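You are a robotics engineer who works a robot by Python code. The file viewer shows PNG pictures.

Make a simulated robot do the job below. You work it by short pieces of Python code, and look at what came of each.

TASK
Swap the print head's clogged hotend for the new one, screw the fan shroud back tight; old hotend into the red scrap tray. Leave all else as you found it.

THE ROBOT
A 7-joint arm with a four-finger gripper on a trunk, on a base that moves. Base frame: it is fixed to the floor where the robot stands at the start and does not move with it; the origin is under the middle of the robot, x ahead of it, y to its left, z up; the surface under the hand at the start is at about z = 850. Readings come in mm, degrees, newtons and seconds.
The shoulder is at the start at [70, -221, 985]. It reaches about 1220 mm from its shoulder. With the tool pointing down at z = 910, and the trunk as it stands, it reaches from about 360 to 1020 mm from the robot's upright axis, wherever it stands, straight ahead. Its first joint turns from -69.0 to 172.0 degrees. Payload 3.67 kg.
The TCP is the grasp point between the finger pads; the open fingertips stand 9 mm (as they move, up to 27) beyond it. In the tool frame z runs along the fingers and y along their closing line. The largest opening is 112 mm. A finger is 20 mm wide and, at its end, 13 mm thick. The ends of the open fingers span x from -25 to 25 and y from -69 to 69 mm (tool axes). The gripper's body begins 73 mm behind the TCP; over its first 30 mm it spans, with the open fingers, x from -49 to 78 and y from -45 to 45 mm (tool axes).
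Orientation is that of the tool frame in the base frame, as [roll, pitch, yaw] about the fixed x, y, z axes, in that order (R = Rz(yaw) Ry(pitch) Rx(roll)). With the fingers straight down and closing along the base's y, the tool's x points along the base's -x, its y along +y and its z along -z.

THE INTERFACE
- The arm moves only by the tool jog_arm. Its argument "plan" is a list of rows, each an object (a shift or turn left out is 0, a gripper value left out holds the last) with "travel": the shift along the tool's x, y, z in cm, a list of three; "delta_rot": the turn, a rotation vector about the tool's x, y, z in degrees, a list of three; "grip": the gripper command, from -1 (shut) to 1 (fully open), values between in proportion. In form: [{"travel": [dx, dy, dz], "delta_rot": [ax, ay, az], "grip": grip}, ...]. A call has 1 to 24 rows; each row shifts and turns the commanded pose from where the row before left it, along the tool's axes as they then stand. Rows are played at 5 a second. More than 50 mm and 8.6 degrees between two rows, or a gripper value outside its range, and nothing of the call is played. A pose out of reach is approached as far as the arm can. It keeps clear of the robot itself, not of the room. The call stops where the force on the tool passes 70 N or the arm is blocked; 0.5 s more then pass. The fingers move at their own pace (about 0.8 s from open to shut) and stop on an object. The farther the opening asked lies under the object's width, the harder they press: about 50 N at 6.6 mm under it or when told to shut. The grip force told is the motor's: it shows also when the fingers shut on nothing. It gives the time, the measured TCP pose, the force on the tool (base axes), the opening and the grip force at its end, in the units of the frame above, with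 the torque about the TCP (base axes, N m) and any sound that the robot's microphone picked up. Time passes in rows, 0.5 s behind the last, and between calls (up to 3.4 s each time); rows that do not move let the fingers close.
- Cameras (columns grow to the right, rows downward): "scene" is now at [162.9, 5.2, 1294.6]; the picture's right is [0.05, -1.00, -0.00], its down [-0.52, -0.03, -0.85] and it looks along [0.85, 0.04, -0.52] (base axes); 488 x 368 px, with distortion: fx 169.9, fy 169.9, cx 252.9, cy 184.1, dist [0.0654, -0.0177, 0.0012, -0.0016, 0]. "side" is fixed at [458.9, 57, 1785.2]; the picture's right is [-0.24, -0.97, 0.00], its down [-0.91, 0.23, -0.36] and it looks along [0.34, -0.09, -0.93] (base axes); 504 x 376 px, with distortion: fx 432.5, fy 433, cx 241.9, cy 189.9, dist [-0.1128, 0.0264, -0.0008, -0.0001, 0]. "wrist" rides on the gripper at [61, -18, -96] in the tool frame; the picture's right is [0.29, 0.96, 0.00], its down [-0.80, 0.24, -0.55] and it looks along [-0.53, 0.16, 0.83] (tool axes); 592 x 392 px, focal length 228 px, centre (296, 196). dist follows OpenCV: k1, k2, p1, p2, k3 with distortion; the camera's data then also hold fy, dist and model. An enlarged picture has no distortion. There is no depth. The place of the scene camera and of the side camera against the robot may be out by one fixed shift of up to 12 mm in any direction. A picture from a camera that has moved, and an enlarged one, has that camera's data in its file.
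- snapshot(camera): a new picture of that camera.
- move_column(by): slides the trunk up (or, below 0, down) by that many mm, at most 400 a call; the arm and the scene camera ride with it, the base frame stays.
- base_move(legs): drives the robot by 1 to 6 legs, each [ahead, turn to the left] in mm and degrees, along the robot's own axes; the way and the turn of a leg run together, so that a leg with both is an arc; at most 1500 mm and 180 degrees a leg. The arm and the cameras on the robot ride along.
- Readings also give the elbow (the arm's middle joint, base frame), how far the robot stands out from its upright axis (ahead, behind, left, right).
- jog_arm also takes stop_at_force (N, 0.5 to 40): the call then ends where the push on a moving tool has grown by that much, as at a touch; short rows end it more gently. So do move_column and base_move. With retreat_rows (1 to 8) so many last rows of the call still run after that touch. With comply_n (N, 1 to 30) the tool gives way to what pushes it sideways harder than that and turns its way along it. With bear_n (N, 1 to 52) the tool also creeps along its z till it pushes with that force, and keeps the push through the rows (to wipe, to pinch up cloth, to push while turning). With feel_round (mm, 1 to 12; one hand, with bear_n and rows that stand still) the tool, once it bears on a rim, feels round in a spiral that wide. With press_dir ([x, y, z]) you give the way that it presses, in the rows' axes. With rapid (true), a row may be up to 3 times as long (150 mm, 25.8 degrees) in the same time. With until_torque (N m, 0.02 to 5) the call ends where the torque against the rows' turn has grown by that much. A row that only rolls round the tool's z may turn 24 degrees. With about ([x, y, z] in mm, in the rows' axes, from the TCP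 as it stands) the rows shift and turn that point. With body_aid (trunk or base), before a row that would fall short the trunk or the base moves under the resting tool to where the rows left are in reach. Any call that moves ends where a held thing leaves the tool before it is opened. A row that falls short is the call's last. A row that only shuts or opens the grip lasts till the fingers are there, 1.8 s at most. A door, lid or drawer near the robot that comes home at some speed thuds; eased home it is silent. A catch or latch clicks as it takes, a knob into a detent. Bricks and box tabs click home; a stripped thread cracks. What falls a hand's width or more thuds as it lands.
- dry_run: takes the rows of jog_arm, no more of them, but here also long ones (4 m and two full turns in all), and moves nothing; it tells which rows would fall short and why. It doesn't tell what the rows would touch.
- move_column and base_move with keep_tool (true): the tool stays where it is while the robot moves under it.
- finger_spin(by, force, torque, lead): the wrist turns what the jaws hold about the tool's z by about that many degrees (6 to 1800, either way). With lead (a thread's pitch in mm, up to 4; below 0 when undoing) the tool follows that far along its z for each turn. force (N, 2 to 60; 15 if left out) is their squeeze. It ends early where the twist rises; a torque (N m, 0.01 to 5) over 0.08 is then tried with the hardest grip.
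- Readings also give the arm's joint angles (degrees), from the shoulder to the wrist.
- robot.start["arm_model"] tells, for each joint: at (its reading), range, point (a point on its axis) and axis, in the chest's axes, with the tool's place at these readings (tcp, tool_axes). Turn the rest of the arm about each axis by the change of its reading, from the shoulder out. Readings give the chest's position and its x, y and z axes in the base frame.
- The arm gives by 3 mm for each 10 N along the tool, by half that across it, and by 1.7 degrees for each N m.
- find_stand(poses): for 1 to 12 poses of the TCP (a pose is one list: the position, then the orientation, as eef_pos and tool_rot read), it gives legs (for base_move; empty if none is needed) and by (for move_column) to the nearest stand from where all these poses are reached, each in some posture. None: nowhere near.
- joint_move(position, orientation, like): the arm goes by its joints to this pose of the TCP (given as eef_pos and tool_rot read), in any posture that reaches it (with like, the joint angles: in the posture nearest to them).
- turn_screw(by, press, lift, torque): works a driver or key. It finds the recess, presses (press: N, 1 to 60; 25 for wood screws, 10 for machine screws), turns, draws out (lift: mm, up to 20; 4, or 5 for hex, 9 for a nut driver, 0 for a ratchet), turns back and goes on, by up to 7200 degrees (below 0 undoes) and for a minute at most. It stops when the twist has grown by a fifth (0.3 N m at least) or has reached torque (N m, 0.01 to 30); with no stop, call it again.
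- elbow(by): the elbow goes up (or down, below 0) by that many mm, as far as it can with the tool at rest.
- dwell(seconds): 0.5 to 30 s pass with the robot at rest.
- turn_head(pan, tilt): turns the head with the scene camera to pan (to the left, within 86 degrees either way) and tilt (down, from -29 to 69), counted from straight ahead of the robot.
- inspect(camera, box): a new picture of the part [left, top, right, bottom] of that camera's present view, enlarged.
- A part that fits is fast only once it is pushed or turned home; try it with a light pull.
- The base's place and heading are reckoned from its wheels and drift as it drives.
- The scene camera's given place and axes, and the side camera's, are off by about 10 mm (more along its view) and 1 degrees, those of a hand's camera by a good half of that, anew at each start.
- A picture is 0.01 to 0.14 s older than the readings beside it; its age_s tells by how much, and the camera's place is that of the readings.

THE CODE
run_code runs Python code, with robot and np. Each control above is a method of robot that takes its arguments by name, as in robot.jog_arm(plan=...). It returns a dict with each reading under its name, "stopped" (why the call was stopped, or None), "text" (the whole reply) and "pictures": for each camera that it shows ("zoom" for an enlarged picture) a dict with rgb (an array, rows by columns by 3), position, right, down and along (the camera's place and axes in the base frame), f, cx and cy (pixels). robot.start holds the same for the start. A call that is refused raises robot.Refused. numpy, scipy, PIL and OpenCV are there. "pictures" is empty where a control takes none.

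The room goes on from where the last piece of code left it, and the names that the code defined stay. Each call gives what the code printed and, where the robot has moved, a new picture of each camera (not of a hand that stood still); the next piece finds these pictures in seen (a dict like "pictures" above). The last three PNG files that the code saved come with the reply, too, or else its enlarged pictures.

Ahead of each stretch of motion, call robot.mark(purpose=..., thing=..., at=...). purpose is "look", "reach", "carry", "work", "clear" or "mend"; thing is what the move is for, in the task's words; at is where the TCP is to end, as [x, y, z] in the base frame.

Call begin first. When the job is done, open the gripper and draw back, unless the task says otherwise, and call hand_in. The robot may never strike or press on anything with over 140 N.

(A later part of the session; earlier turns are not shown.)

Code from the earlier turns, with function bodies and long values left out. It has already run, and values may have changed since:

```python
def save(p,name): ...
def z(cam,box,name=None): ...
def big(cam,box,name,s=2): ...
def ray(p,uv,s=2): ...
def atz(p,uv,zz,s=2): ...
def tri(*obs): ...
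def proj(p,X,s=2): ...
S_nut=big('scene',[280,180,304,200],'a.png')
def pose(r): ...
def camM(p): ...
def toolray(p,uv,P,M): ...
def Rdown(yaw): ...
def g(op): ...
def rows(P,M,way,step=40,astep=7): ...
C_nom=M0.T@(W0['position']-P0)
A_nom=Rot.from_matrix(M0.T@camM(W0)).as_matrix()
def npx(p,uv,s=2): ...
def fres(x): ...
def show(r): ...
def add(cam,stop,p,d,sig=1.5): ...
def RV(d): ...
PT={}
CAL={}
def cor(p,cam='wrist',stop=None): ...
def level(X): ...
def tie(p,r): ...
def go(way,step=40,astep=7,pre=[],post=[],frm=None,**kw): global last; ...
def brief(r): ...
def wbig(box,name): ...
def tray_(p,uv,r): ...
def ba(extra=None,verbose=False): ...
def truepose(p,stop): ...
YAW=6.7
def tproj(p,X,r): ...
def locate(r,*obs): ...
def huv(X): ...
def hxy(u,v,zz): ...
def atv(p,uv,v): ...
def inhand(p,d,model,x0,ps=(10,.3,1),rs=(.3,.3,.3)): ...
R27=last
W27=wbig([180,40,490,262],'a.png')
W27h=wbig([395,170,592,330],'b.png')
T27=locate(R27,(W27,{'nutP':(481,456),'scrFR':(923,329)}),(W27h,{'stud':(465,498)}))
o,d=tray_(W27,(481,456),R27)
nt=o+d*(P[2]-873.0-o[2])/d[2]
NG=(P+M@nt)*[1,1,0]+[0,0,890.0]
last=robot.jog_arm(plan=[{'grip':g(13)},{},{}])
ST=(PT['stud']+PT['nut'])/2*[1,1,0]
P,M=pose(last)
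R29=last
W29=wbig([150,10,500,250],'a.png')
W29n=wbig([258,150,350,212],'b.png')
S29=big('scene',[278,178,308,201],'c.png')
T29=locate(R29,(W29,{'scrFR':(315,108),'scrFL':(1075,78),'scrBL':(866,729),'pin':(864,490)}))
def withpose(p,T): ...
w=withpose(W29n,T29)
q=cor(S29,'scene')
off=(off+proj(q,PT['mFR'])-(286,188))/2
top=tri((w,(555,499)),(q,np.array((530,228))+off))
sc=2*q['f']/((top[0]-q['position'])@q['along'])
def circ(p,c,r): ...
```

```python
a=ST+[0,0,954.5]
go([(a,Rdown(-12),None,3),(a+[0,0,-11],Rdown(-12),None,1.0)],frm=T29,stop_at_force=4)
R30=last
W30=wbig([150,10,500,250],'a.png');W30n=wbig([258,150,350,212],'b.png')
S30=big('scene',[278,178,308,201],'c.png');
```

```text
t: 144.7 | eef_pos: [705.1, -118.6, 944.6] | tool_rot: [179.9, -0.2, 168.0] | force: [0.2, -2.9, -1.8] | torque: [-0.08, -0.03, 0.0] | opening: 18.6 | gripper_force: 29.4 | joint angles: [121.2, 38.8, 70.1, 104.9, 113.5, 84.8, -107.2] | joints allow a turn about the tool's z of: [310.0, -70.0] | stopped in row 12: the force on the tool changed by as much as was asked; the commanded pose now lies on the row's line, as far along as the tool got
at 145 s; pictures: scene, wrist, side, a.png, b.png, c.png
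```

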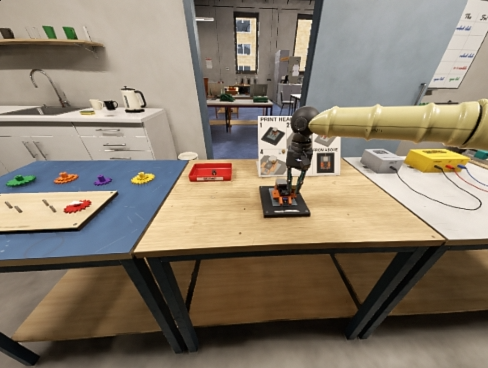

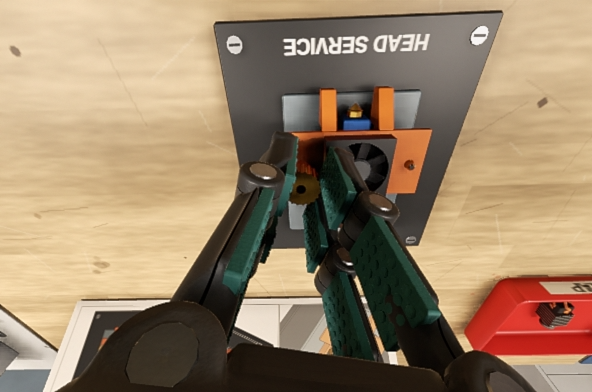

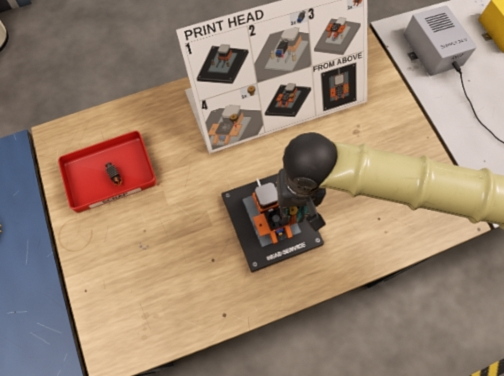

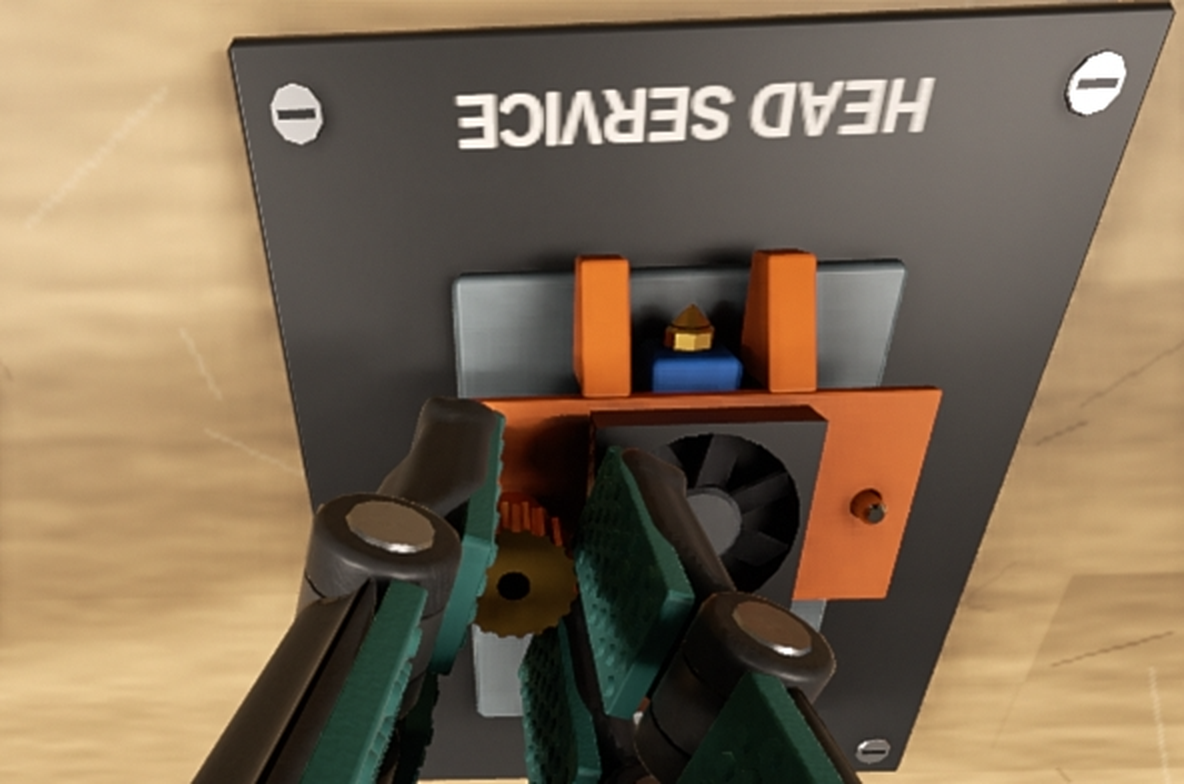

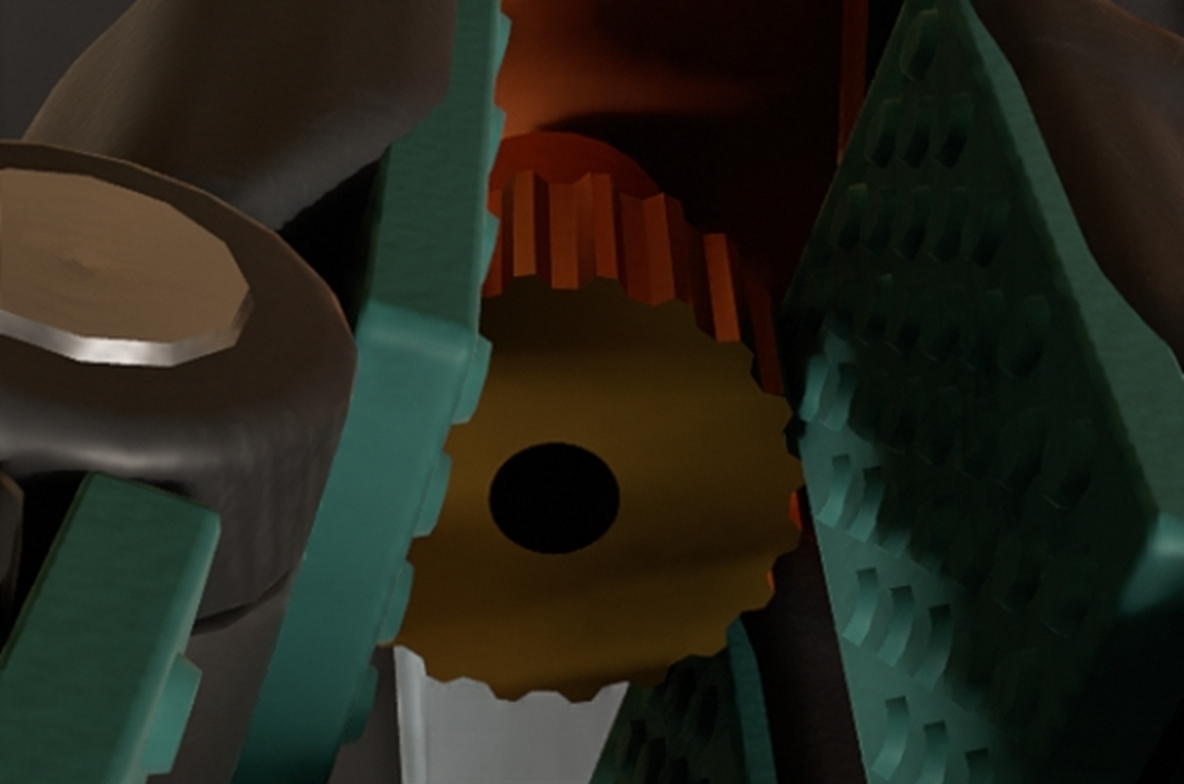

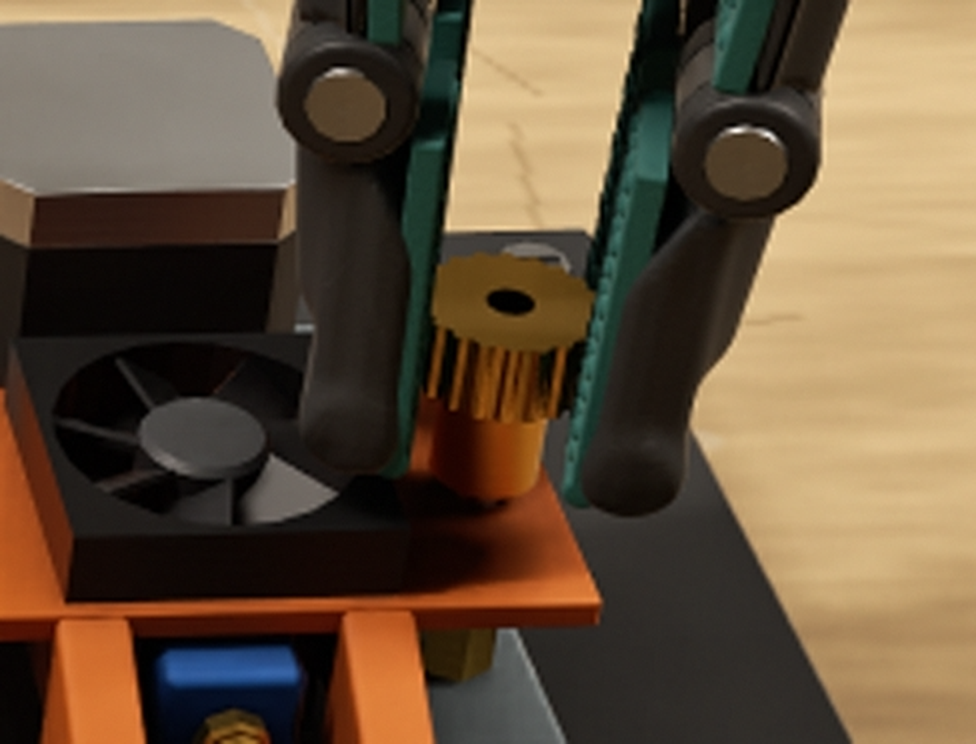

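```python
T30=locate(R30,(W30,{'scrFR':(297,114),'scrFL':(1097,83),'scrBL':(873,750),'pin':(877,514)}));print(T30[1].T@(ST+[0,0,915]-T30[0]))
robot.mark(purpose='work',thing='thumb nut of the fan shroud',at=[ST[0],ST[1],942])
last=robot.jog_arm(plan=[{'travel':[0.01,-0.04,0.1]}]);brief(last)
last=robot.finger_spin(by=1800,force=15,torque=0.35,lead=0.8);brief(last)
R31=last
W31=wbig([150,10,500,250],'a.png')
S31=big('scene',[278,178,308,201],'c.png');
```

```text
located [ 704.22 -119.28  945.55] [179.93  -0.16 167.98] d [-0.88 -0.68  0.95 -0.04 -0.03 -0.02] rms 0.5
[ 0.03  0.29 30.55]
t: 145.2 | eef_pos: [705.0, -118.6, 944.6] | tool_rot: [179.9, -0.1, 168.0] | force: [3.8, -2.0, 4.1] | torque: [-0.1, -0.04, 0.02] | opening: 18.6 | gripper_force: 29.6 | joint angles: [121.2, 38.9, 70.0, 105.0, 113.4, 84.7, -107.2] | joints allow a turn about the tool's z of: [310.0, -70.0]
t: 203.8 | eef_pos: [703.5, -118.1, 940.9] | tool_rot: [-179.5, 0.1, 13.2] | force: [0.1, -0.3, 0.5] | mean force: [-0.75, -0.38, 1.09] | torque: [0.02, 0.02, 0.03] | opening: 27.9 | gripper_force: 0.1 | joint angles: [133.1, 33.6, 53.1, 105.2, 122.7, 73.5, 41.9] | fingers rolled: 1466.0 | strokes: 10 | stopped: the twist at the wrist rose to the torque asked for
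at 204 s; pictures: scene, wrist, side, a.png, c.png
```

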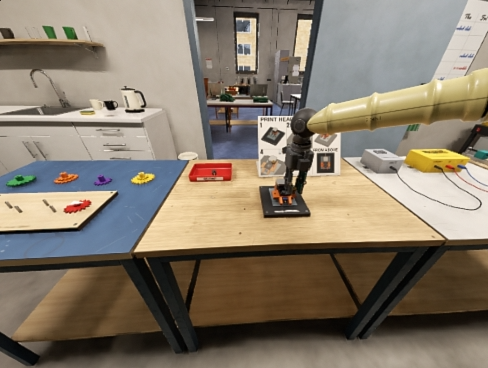

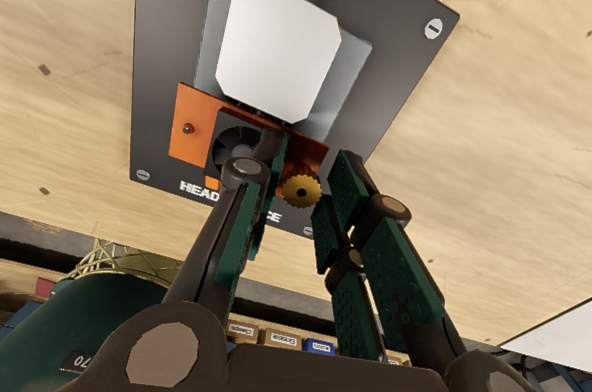

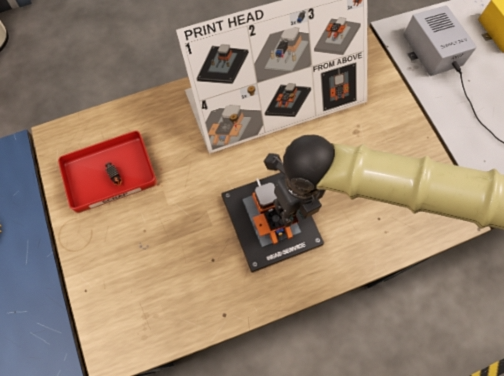

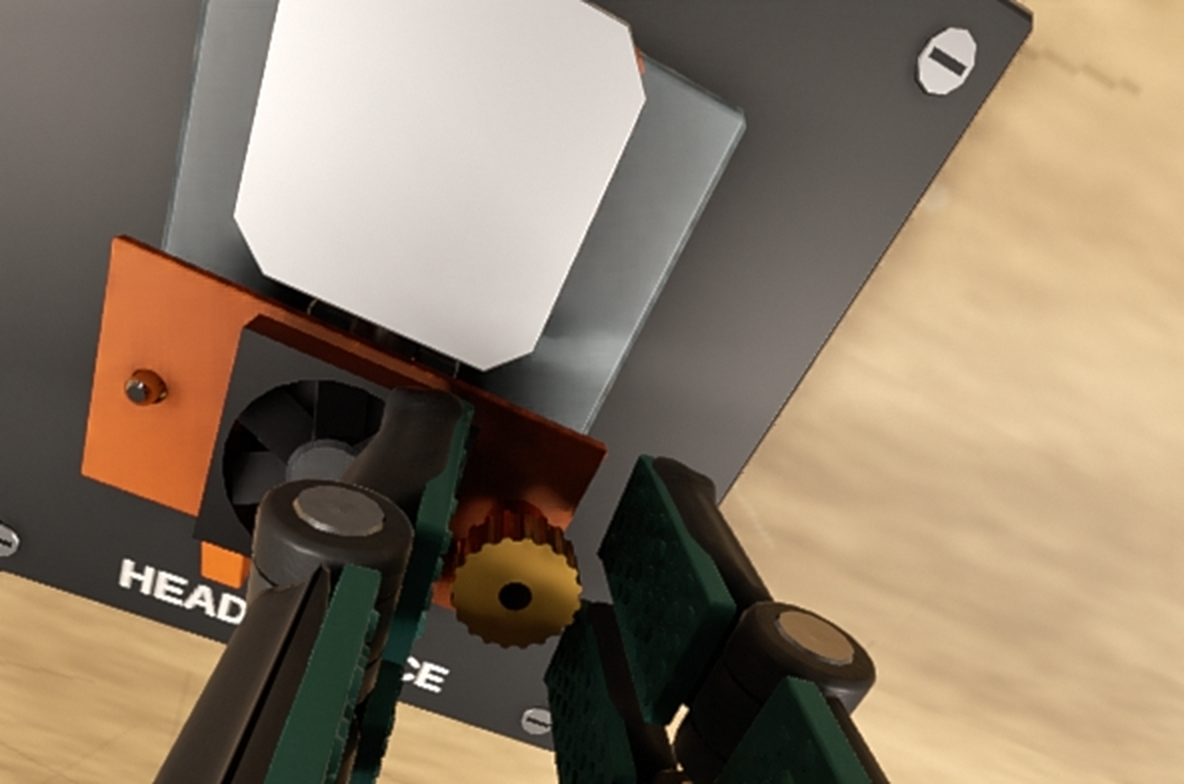

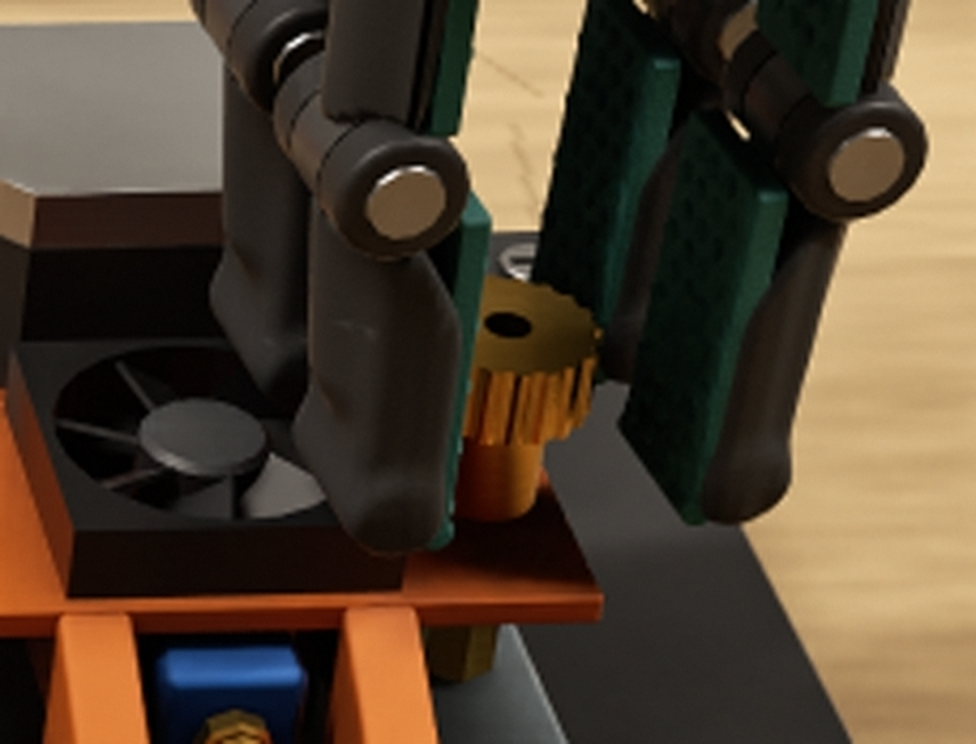

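```python
import cv2
S32=big('scene',[280,180,304,200],'a.png')
def hole(p):
    im=cv2.resize(np.asarray(p['rgb']).astype(np.float32),None,fx=2,fy=2,interpolation=cv2.INTER_CUBIC)[:,:,0]
    sub=im[284:326,512:574];w=np.clip((np.median(sub)*0.6-sub),0,None);w[:, :4]=0
    ys,xs_=np.mgrid[284:326,512:574];return np.array([(w*xs_).sum(),(w*ys).sum()])/w.sum()
def match(a,b,box):
    A=cv2.resize(np.asarray(a['rgb']),None,fx=8,fy=8,interpolation=cv2.INTER_CUBIC);B=cv2.resize(np.asarray(b['rgb']),None,fx=8,fy=8,interpolation=cv2.INTER_CUBIC)
    l,t,r,bt=[4*v for v in box];m=40
    res=cv2.matchTemplate(B[t-m:bt+m,l-m:r+m],A[t:bt,l:r],cv2.TM_CCOEFF_NORMED);_,mx,_,loc=cv2.minMaxLoc(res);return (np.array(loc)-m)/4,round(mx,2)
print(hole(S_nut),hole(S32))
print('motor',match(S_nut,S32,(12,140,120,240)),'hole',match(S_nut,S32,(522,285,580,325)),'shroud corner',match(S_nut,S32,(580,550,660,615)),'post',match(S_nut,S32,(480,610,620,700)))
T31=locate(R31,(W31,{'scrBR':(947,61),'scrFR':(537,722),'pin':(137,390),'mFR':(484,372),'mR1':(532,352),'mFL':(263,273),'mL1':(233,216)}))
q=cor(S31,'scene');off=proj(q,PT['mFL'])-(37,194)
print(tri((withpose(W31,T31),(515,596)),(q,np.array((509,324))+off)),PT['nut'])
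print([T31[1].T@(PT[k]-T31[0]) for k in ('mFR','mR1','fanhub')])
```

```text
[542.   304.76] [538.51 309.74]
motor (array([-3.5 ,  4.75]), 0.98) hole (array([-3.  ,  5.25]), 0.95) shroud corner (array([-4., 10.]), 0.48) post (array([-3.5 ,  3.25]), 0.96)
located [ 704.62 -118.38  939.97] [-179.57    0.22   13.18] d [ 1.12 -0.28 -0.93 -0.09  0.1  -0.02] rms 1.51
(array([ 704.16, -118.92,  925.27]), array([0.06, 0.06])) [ 704.13 -118.95  925.27]
[array([ 33.72, -15.03,  15.14]), array([37.98, -9.45, 15.12]), array([  3.49, -34.27,  29.5 ])]
at 204 s; pictures: a.png
```

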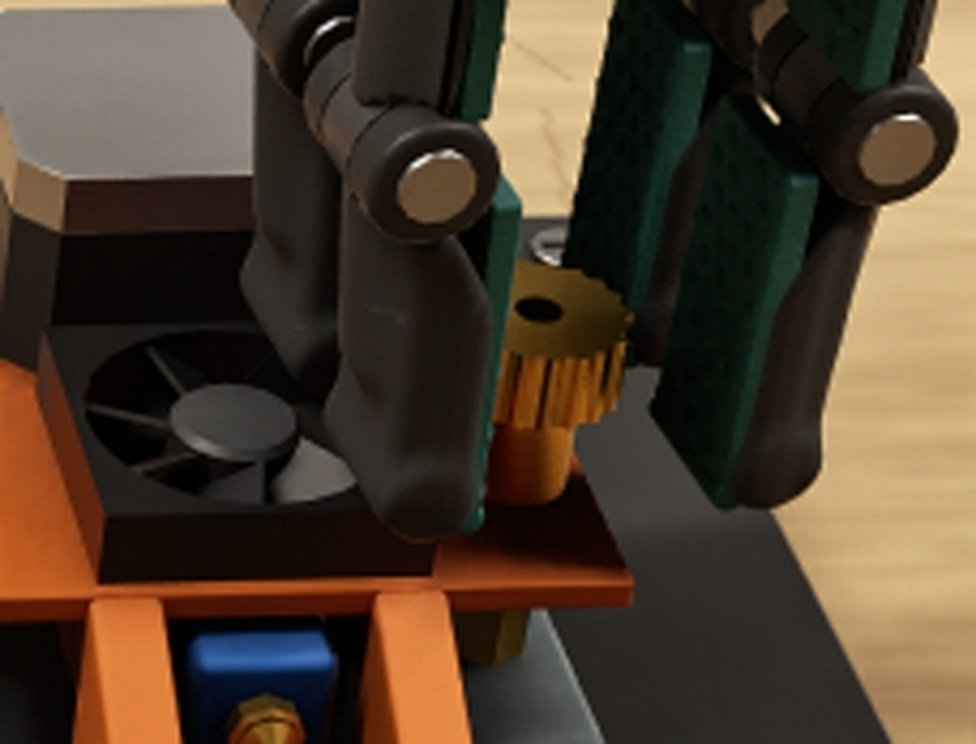

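```python
robot.mark(purpose='clear',thing='thumb nut of the fan shroud',at=[620,-190,1060])
P,M=pose(last)
go([(P+[0,0,14],M,None,7),(P+[0,0,45],M,None,16),([680,-138,1030],M,1.0),([620,-190,1060],M,1.0)],step=32)
Sf=big('scene',[255,172,317,222],'a.png')
Df=big('side',[232,176,316,252],'b.png')
Da=big('side',[30,100,340,330],'c.png')
```

```text
t: 206.0 | eef_pos: [622.0, -190.4, 1058.5] | tool_rot: [-179.7, 0.3, 13.2] | force: [-0.2, 0.1, -0.6] | torque: [-0.02, -0.01, 0.02] | opening: 111.8 | gripper_force: 0.1 | joint angles: [145.7, 43.6, 54.4, 111.2, 127.7, 84.8, 40.1] | joints allow a turn about the tool's z of: [160.0, -220.0]
at 206 s; pictures: scene, wrist, side, a.png, b.png, c.png
```

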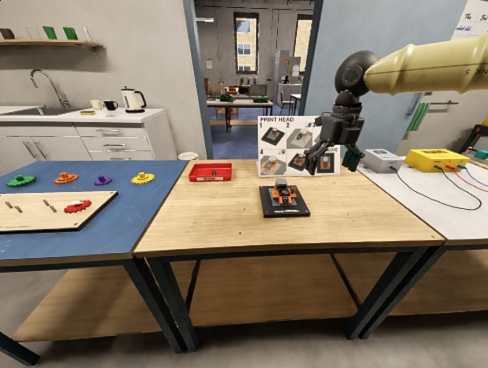

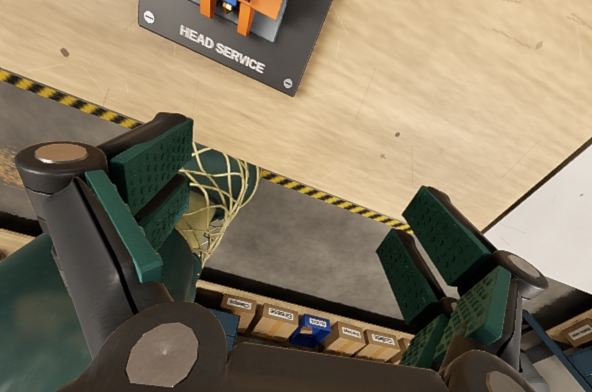

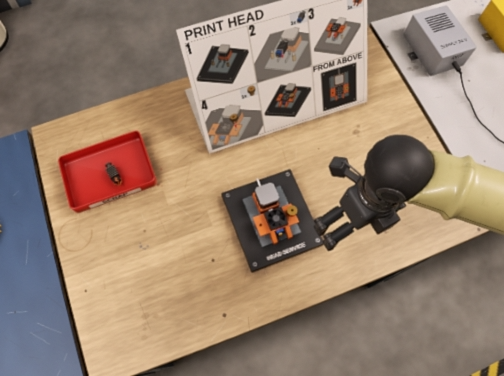

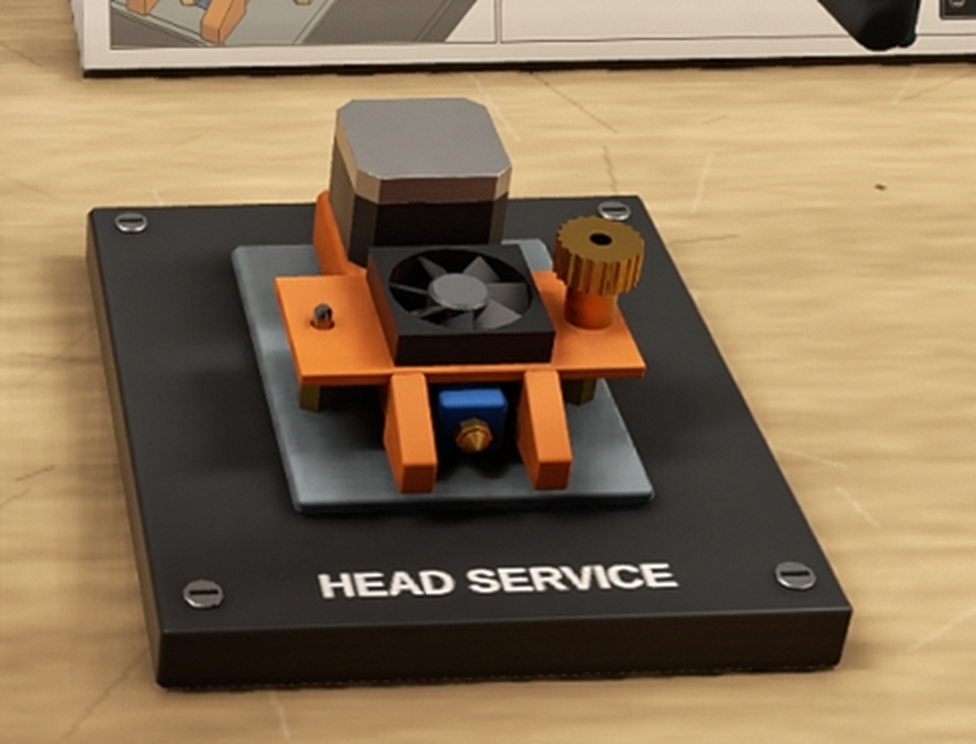

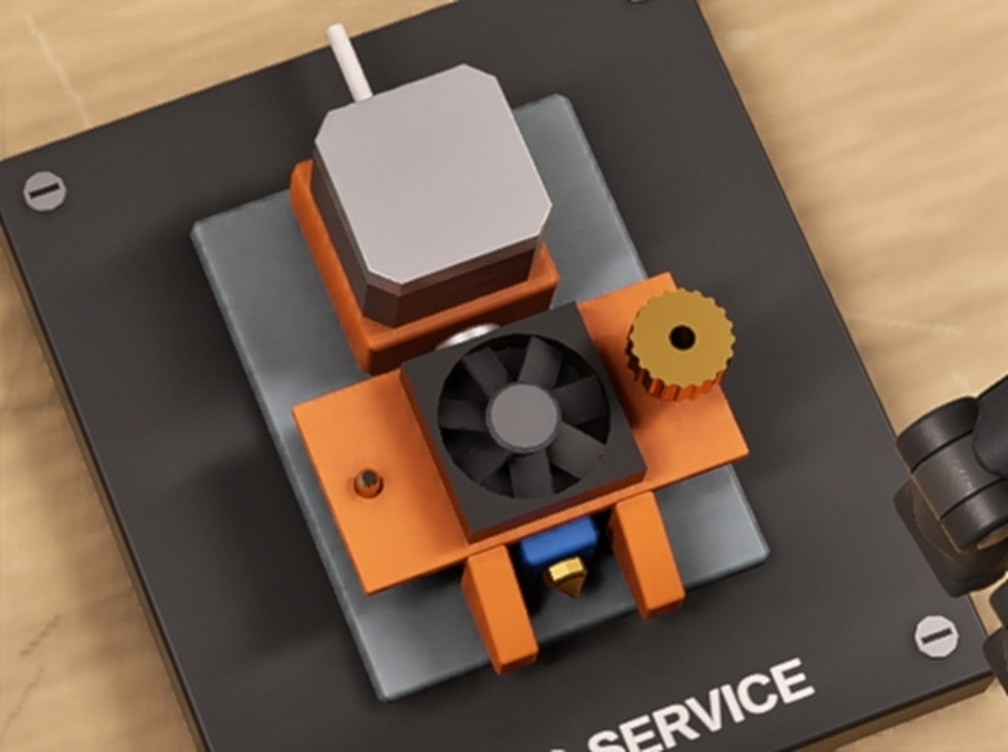

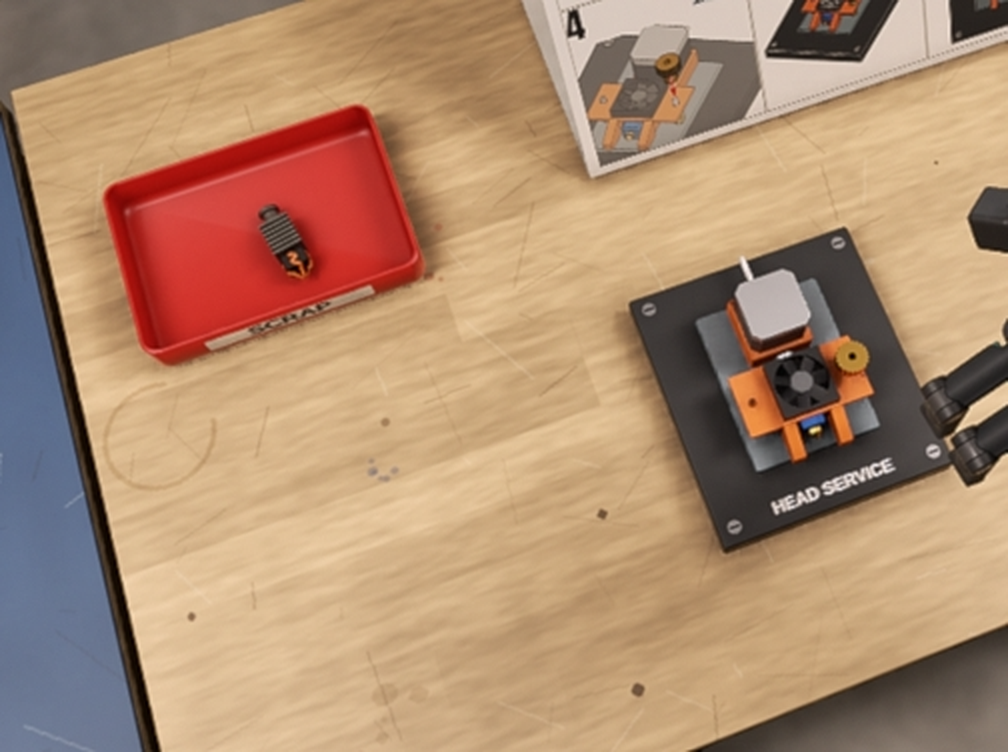

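Request:
hand_in()

```text
Handed in.
```

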